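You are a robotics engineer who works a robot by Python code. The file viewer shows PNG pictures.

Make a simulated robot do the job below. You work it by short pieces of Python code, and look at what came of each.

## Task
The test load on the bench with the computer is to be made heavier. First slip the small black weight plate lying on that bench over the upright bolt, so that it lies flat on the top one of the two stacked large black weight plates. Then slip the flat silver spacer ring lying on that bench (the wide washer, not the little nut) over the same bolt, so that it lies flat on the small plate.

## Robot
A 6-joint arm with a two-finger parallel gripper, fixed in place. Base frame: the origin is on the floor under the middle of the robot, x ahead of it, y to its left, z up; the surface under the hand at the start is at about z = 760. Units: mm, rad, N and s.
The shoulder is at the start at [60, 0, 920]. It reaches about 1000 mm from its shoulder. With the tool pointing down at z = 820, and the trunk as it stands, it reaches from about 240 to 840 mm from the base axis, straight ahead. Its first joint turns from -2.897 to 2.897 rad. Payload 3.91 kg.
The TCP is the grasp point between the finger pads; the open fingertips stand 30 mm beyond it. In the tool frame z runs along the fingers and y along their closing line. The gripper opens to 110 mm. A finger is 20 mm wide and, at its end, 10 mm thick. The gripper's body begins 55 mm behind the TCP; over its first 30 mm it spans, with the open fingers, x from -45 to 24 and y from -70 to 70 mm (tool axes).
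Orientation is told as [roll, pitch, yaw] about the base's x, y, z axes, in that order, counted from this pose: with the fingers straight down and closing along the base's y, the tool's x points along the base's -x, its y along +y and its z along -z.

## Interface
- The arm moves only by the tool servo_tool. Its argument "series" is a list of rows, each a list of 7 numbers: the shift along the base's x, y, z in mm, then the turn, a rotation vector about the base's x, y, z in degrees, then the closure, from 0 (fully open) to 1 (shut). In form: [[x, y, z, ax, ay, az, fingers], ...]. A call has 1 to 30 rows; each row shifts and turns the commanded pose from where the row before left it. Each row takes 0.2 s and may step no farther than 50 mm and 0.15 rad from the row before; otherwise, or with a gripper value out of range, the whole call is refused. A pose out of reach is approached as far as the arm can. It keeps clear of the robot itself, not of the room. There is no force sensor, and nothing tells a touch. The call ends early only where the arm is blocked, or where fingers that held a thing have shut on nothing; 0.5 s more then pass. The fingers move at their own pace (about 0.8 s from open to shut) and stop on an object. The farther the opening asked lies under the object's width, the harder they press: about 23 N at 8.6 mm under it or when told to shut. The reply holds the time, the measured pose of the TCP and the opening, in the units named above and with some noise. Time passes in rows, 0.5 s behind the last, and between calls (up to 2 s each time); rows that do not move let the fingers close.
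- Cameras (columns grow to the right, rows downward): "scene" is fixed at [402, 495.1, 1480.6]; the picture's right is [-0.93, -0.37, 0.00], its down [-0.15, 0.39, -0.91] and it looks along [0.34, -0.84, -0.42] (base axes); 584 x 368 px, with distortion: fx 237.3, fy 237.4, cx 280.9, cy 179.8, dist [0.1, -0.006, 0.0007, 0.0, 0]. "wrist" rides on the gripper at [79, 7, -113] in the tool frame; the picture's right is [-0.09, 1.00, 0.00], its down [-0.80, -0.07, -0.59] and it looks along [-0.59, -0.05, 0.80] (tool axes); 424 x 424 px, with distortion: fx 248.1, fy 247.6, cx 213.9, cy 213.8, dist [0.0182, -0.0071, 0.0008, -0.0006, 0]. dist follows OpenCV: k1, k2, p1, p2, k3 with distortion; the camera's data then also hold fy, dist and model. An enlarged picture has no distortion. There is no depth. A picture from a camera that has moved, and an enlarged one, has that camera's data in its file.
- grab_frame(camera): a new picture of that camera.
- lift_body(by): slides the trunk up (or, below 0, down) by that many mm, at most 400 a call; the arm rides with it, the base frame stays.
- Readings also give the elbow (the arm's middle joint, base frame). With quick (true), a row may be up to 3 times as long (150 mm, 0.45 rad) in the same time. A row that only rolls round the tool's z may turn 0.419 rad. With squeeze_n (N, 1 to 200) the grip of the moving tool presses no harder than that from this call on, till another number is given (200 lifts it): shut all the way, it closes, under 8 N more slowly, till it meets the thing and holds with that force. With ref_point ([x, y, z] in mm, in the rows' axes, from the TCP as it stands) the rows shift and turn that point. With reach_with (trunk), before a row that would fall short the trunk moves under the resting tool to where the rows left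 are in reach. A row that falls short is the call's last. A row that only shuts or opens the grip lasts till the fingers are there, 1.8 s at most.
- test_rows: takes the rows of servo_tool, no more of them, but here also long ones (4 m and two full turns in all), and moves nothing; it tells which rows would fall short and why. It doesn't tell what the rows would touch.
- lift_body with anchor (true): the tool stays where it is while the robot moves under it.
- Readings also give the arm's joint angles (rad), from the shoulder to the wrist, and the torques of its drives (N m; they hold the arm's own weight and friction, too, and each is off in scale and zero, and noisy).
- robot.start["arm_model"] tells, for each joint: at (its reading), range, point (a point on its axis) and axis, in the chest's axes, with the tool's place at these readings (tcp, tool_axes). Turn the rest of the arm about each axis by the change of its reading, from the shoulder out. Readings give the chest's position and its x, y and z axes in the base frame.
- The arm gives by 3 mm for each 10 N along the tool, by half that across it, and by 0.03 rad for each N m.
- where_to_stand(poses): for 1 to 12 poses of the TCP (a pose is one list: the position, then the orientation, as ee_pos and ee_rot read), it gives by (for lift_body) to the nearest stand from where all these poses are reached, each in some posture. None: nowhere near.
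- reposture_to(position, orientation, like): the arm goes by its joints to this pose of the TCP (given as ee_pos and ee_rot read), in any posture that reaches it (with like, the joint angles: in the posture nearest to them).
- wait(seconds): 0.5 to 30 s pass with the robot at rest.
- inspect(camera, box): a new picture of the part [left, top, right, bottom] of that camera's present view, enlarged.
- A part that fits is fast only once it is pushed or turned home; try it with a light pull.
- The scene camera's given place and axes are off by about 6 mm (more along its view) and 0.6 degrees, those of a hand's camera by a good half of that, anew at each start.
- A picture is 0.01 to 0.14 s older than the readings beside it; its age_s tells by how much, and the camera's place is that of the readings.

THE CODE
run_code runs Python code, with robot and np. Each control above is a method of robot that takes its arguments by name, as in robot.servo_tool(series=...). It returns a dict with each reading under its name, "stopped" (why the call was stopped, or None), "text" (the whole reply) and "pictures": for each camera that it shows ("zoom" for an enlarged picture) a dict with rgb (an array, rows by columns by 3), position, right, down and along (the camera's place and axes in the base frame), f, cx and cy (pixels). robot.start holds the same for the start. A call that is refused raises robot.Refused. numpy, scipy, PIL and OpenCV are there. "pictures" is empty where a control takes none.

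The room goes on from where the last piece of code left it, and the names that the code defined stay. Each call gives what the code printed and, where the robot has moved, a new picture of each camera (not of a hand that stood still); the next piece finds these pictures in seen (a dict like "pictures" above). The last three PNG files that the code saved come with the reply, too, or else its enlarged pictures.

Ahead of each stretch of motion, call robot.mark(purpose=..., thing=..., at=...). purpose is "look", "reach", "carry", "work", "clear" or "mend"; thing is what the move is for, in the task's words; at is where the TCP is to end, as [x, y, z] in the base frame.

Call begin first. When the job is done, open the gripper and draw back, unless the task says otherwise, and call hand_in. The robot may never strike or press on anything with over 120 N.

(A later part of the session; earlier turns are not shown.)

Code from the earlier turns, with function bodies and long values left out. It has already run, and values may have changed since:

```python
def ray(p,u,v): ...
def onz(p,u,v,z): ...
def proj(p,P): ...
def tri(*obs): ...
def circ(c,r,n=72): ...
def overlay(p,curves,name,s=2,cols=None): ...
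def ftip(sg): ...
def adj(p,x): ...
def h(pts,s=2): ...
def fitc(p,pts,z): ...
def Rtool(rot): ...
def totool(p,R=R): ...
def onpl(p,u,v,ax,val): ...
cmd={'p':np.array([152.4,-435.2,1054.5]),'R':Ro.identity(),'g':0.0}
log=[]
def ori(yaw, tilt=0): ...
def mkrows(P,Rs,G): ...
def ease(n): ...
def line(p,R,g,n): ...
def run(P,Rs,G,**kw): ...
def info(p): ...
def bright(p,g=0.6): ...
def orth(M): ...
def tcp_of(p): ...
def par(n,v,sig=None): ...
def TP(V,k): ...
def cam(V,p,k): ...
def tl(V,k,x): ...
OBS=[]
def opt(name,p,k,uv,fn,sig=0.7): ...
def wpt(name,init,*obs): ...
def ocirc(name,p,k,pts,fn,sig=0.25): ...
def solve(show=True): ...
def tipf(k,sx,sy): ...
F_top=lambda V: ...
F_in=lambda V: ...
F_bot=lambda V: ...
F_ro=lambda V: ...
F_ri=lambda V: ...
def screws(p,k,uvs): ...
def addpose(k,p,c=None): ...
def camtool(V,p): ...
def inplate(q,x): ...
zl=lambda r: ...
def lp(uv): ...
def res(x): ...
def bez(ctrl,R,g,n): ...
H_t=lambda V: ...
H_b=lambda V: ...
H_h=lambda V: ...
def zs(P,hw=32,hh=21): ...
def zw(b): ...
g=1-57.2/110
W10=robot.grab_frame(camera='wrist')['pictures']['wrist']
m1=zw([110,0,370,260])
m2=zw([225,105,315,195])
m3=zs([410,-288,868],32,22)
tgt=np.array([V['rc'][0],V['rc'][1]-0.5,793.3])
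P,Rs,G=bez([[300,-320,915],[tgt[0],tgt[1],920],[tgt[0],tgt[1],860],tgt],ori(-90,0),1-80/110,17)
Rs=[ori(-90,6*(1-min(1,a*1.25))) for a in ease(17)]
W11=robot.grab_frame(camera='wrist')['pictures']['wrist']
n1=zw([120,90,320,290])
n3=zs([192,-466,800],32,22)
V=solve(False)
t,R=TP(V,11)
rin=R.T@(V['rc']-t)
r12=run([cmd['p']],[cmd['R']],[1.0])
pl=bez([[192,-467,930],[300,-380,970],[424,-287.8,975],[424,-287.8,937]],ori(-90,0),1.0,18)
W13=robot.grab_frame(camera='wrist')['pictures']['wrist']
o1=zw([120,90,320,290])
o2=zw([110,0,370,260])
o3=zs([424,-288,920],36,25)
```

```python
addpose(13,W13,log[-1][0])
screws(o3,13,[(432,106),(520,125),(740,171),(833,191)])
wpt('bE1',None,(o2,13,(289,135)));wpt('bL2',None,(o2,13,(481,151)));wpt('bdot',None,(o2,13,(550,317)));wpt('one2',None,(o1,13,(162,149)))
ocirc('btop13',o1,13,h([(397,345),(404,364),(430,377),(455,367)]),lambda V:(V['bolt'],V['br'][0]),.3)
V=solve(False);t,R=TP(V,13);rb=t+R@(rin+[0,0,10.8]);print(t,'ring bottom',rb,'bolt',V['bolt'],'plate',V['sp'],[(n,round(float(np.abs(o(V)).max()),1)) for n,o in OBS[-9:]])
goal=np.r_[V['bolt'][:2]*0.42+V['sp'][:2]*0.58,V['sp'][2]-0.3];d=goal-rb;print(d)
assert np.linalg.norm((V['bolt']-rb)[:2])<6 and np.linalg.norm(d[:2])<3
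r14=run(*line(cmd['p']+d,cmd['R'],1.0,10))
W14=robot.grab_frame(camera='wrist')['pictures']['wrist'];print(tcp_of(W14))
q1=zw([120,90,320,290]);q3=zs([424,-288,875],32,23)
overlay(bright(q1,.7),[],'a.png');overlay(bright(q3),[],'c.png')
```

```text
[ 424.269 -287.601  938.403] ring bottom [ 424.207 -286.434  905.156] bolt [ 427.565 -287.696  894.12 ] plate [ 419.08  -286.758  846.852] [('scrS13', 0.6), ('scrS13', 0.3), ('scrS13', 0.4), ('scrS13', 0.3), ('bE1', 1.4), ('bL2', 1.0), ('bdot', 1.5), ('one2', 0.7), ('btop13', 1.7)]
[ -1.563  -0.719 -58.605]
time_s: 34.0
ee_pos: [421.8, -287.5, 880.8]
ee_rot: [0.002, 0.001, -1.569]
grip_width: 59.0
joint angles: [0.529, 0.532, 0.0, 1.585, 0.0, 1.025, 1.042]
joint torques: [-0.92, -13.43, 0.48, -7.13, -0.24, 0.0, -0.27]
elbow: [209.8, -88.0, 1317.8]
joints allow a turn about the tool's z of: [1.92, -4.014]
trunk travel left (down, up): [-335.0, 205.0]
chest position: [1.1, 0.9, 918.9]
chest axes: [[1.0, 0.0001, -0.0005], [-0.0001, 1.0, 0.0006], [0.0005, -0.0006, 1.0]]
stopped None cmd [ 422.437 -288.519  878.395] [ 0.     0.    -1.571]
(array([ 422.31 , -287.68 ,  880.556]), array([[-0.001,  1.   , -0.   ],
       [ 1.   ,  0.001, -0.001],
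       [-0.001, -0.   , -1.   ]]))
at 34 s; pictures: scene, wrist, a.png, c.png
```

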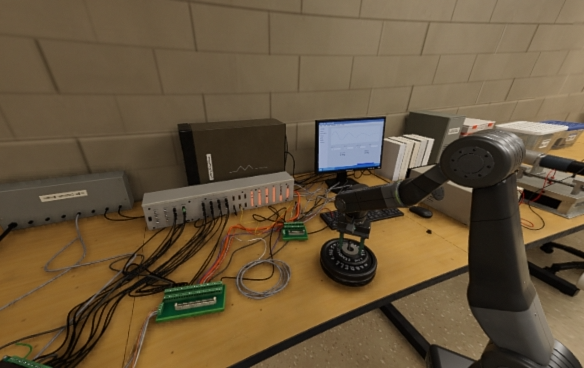

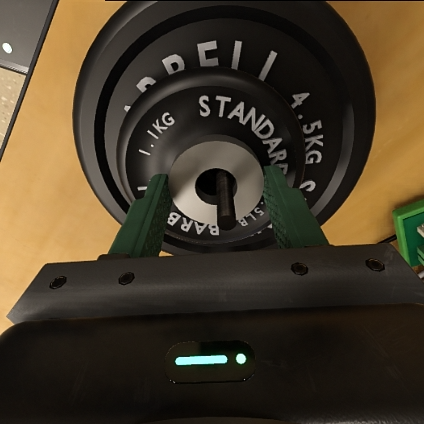

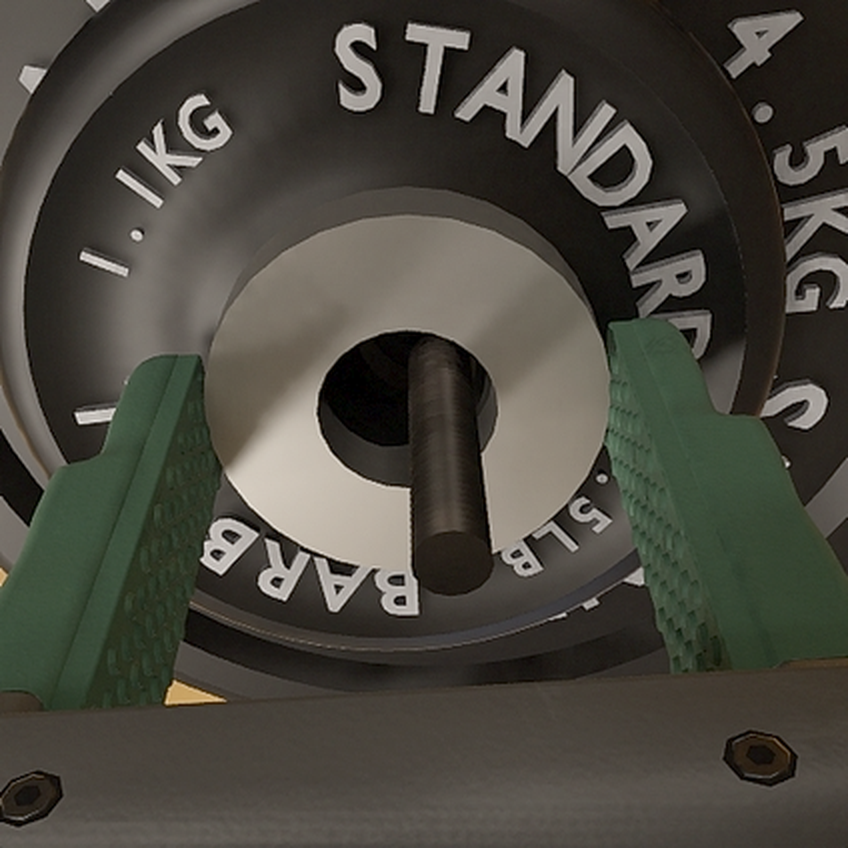

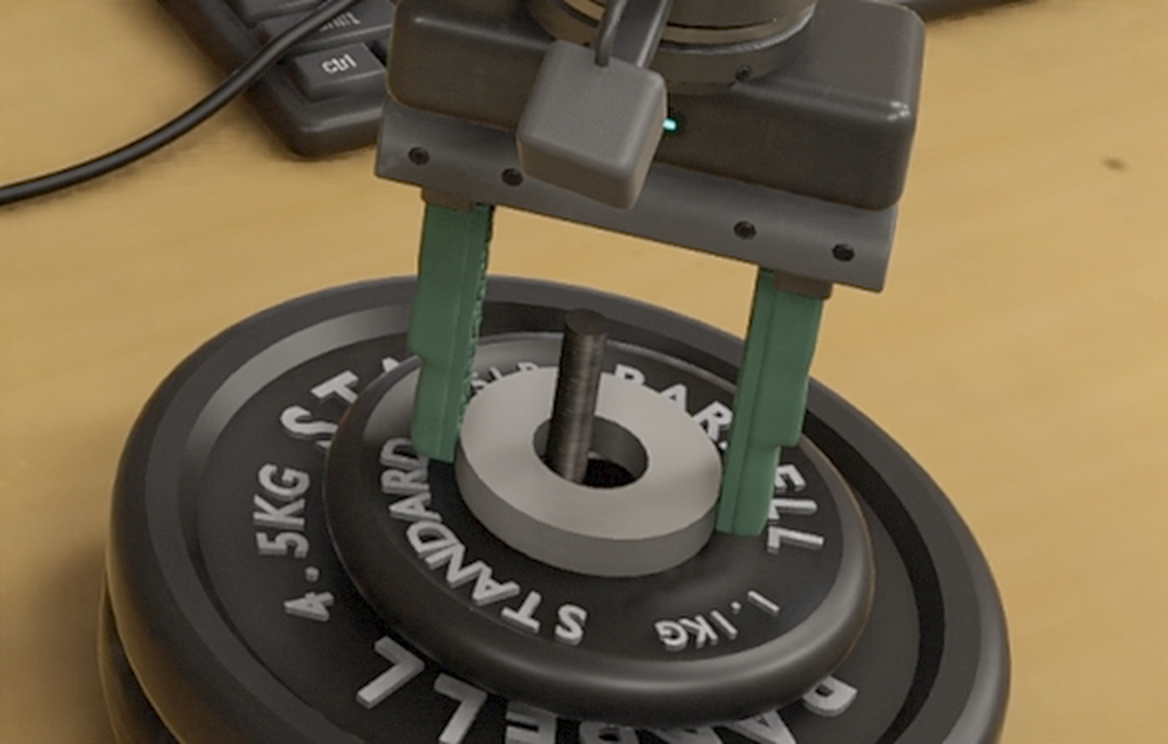

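```python
tgt=cmd['p']+[0,0,140]
robot.mark(purpose='clear',thing='flat silver spacer ring',at=[float(a) for a in tgt])
P,Rs,G=line(tgt,cmd['R'],0.0,8)
r15=run([cmd['p'].copy()]+P,[cmd['R']]+Rs,[1-78/110]+G)
W15=robot.grab_frame(camera='wrist')['pictures']['wrist']
u1=zw([120,0,300,180]);u2=robot.inspect(camera='scene',box=[330,232,370,272])['pictures']['zoom'];u3=robot.inspect(camera='scene',box=[305,215,485,305])['pictures']['zoom']
c=goal.copy();c[2]=V['sp'][2]+10.8
overlay(bright(u1,.7),[],'a.png');overlay(bright(cam(V,u2,'s')),[circ(c,30),circ([*V['sp'][:2],V['sp'][2]-7.5],64.3),circ(V['bolt'],5)],'b.png');overlay(u3,[],'c.png')
```

```text
time_s: 36.7
ee_pos: [424.0, -287.2, 1017.1]
ee_rot: [-0.001, 0.004, -1.57]
grip_width: 109.7
joint angles: [0.527, 0.38, 0.0, 1.374, 0.002, 1.389, 1.044]
joint torques: [-1.69, -15.61, 0.23, -13.01, -0.55, 0.27, -0.27]
elbow: [158.1, -58.4, 1337.9]
joints allow a turn about the tool's z of: [1.92, -4.014]
trunk travel left (down, up): [-335.0, 205.0]
chest position: [1.3, 0.8, 918.7]
chest axes: [[1.0, 0.0, -0.0006], [0.0, 1.0, 0.0008], [0.0006, -0.0008, 1.0]]
stopped None cmd [ 422.437 -288.519 1018.395] [ 0.     0.    -1.571]
at 37 s; pictures: scene, wrist, a.png, b.png, c.png
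```

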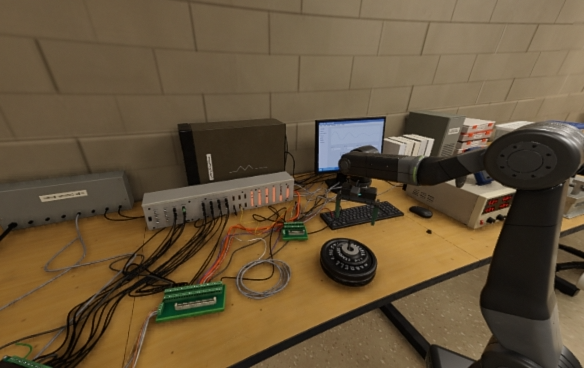

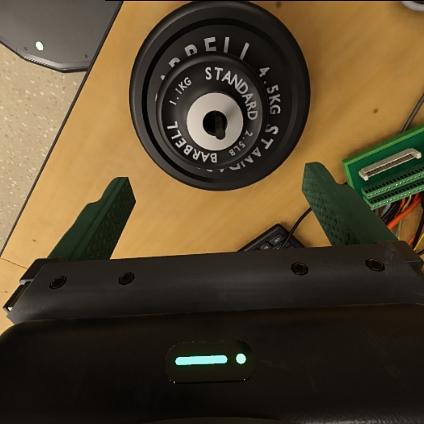

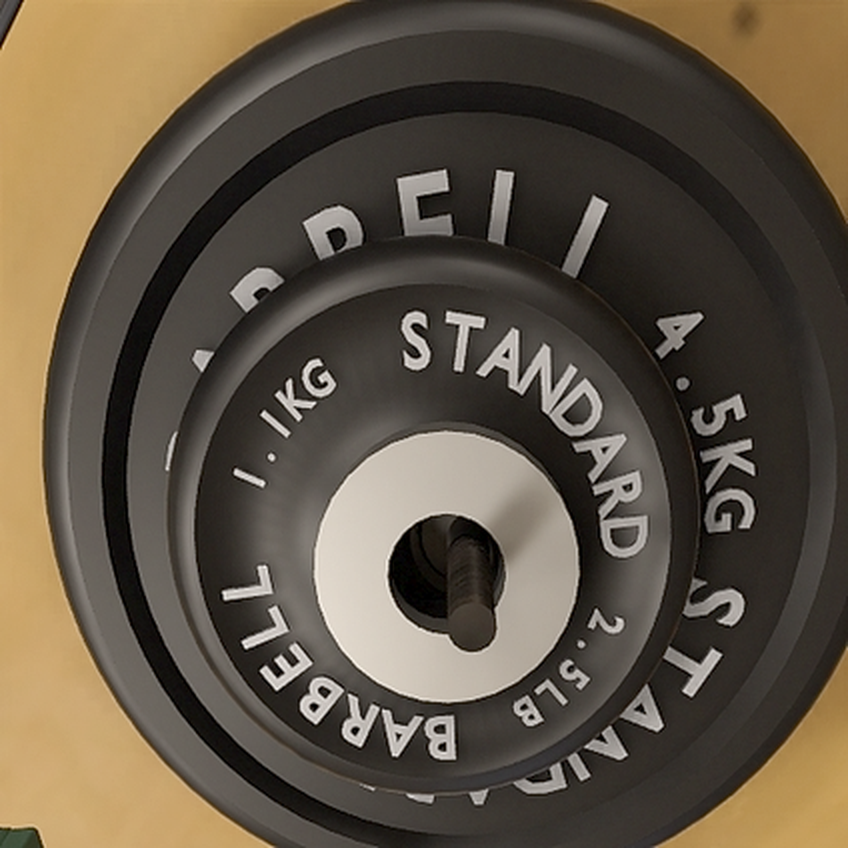

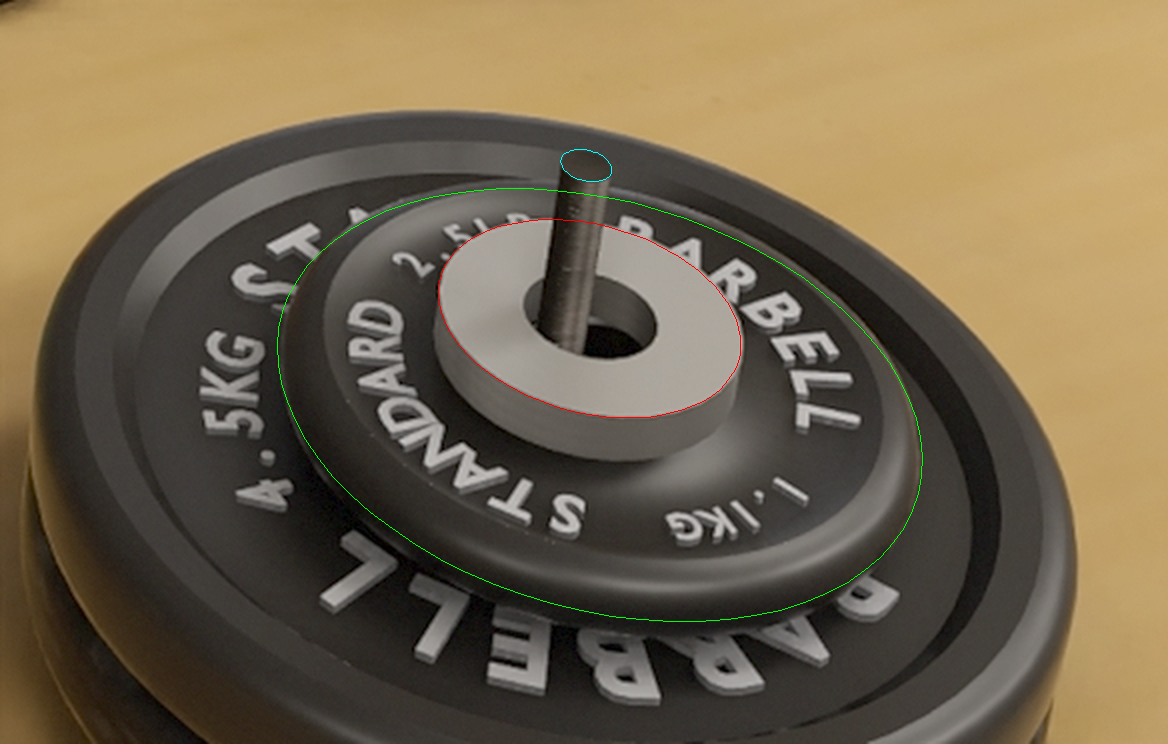

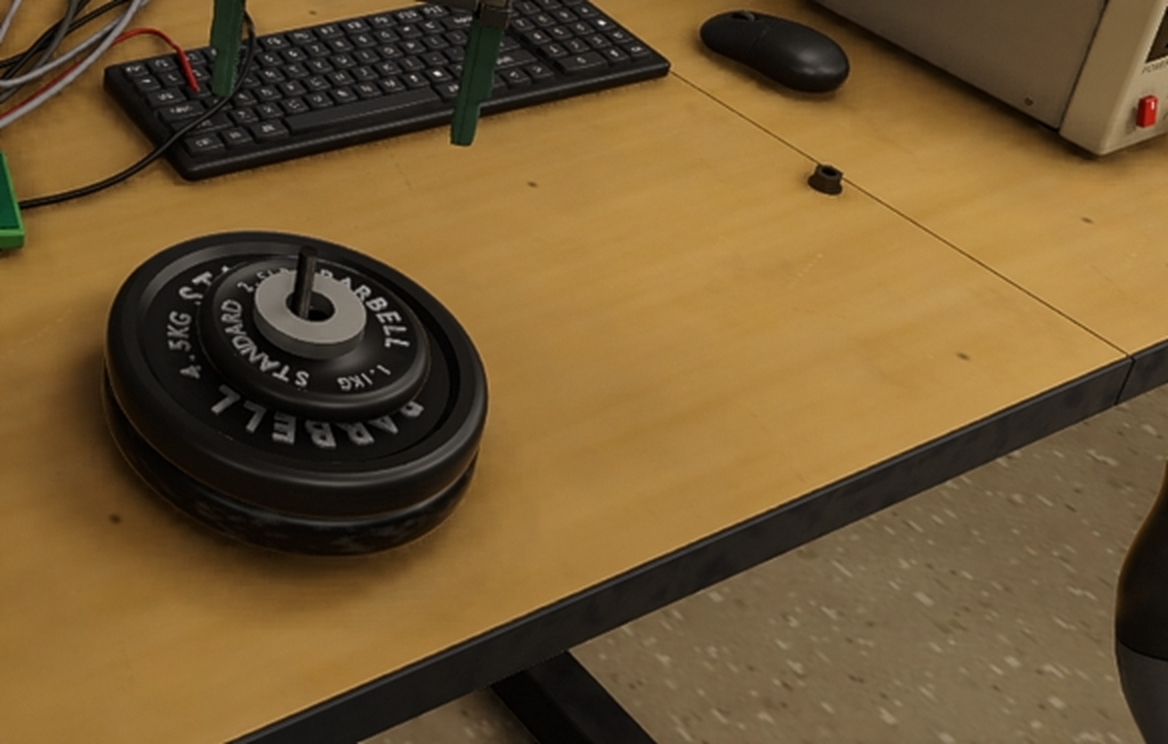

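Request:
hand_in()

```text
Handed in.
```

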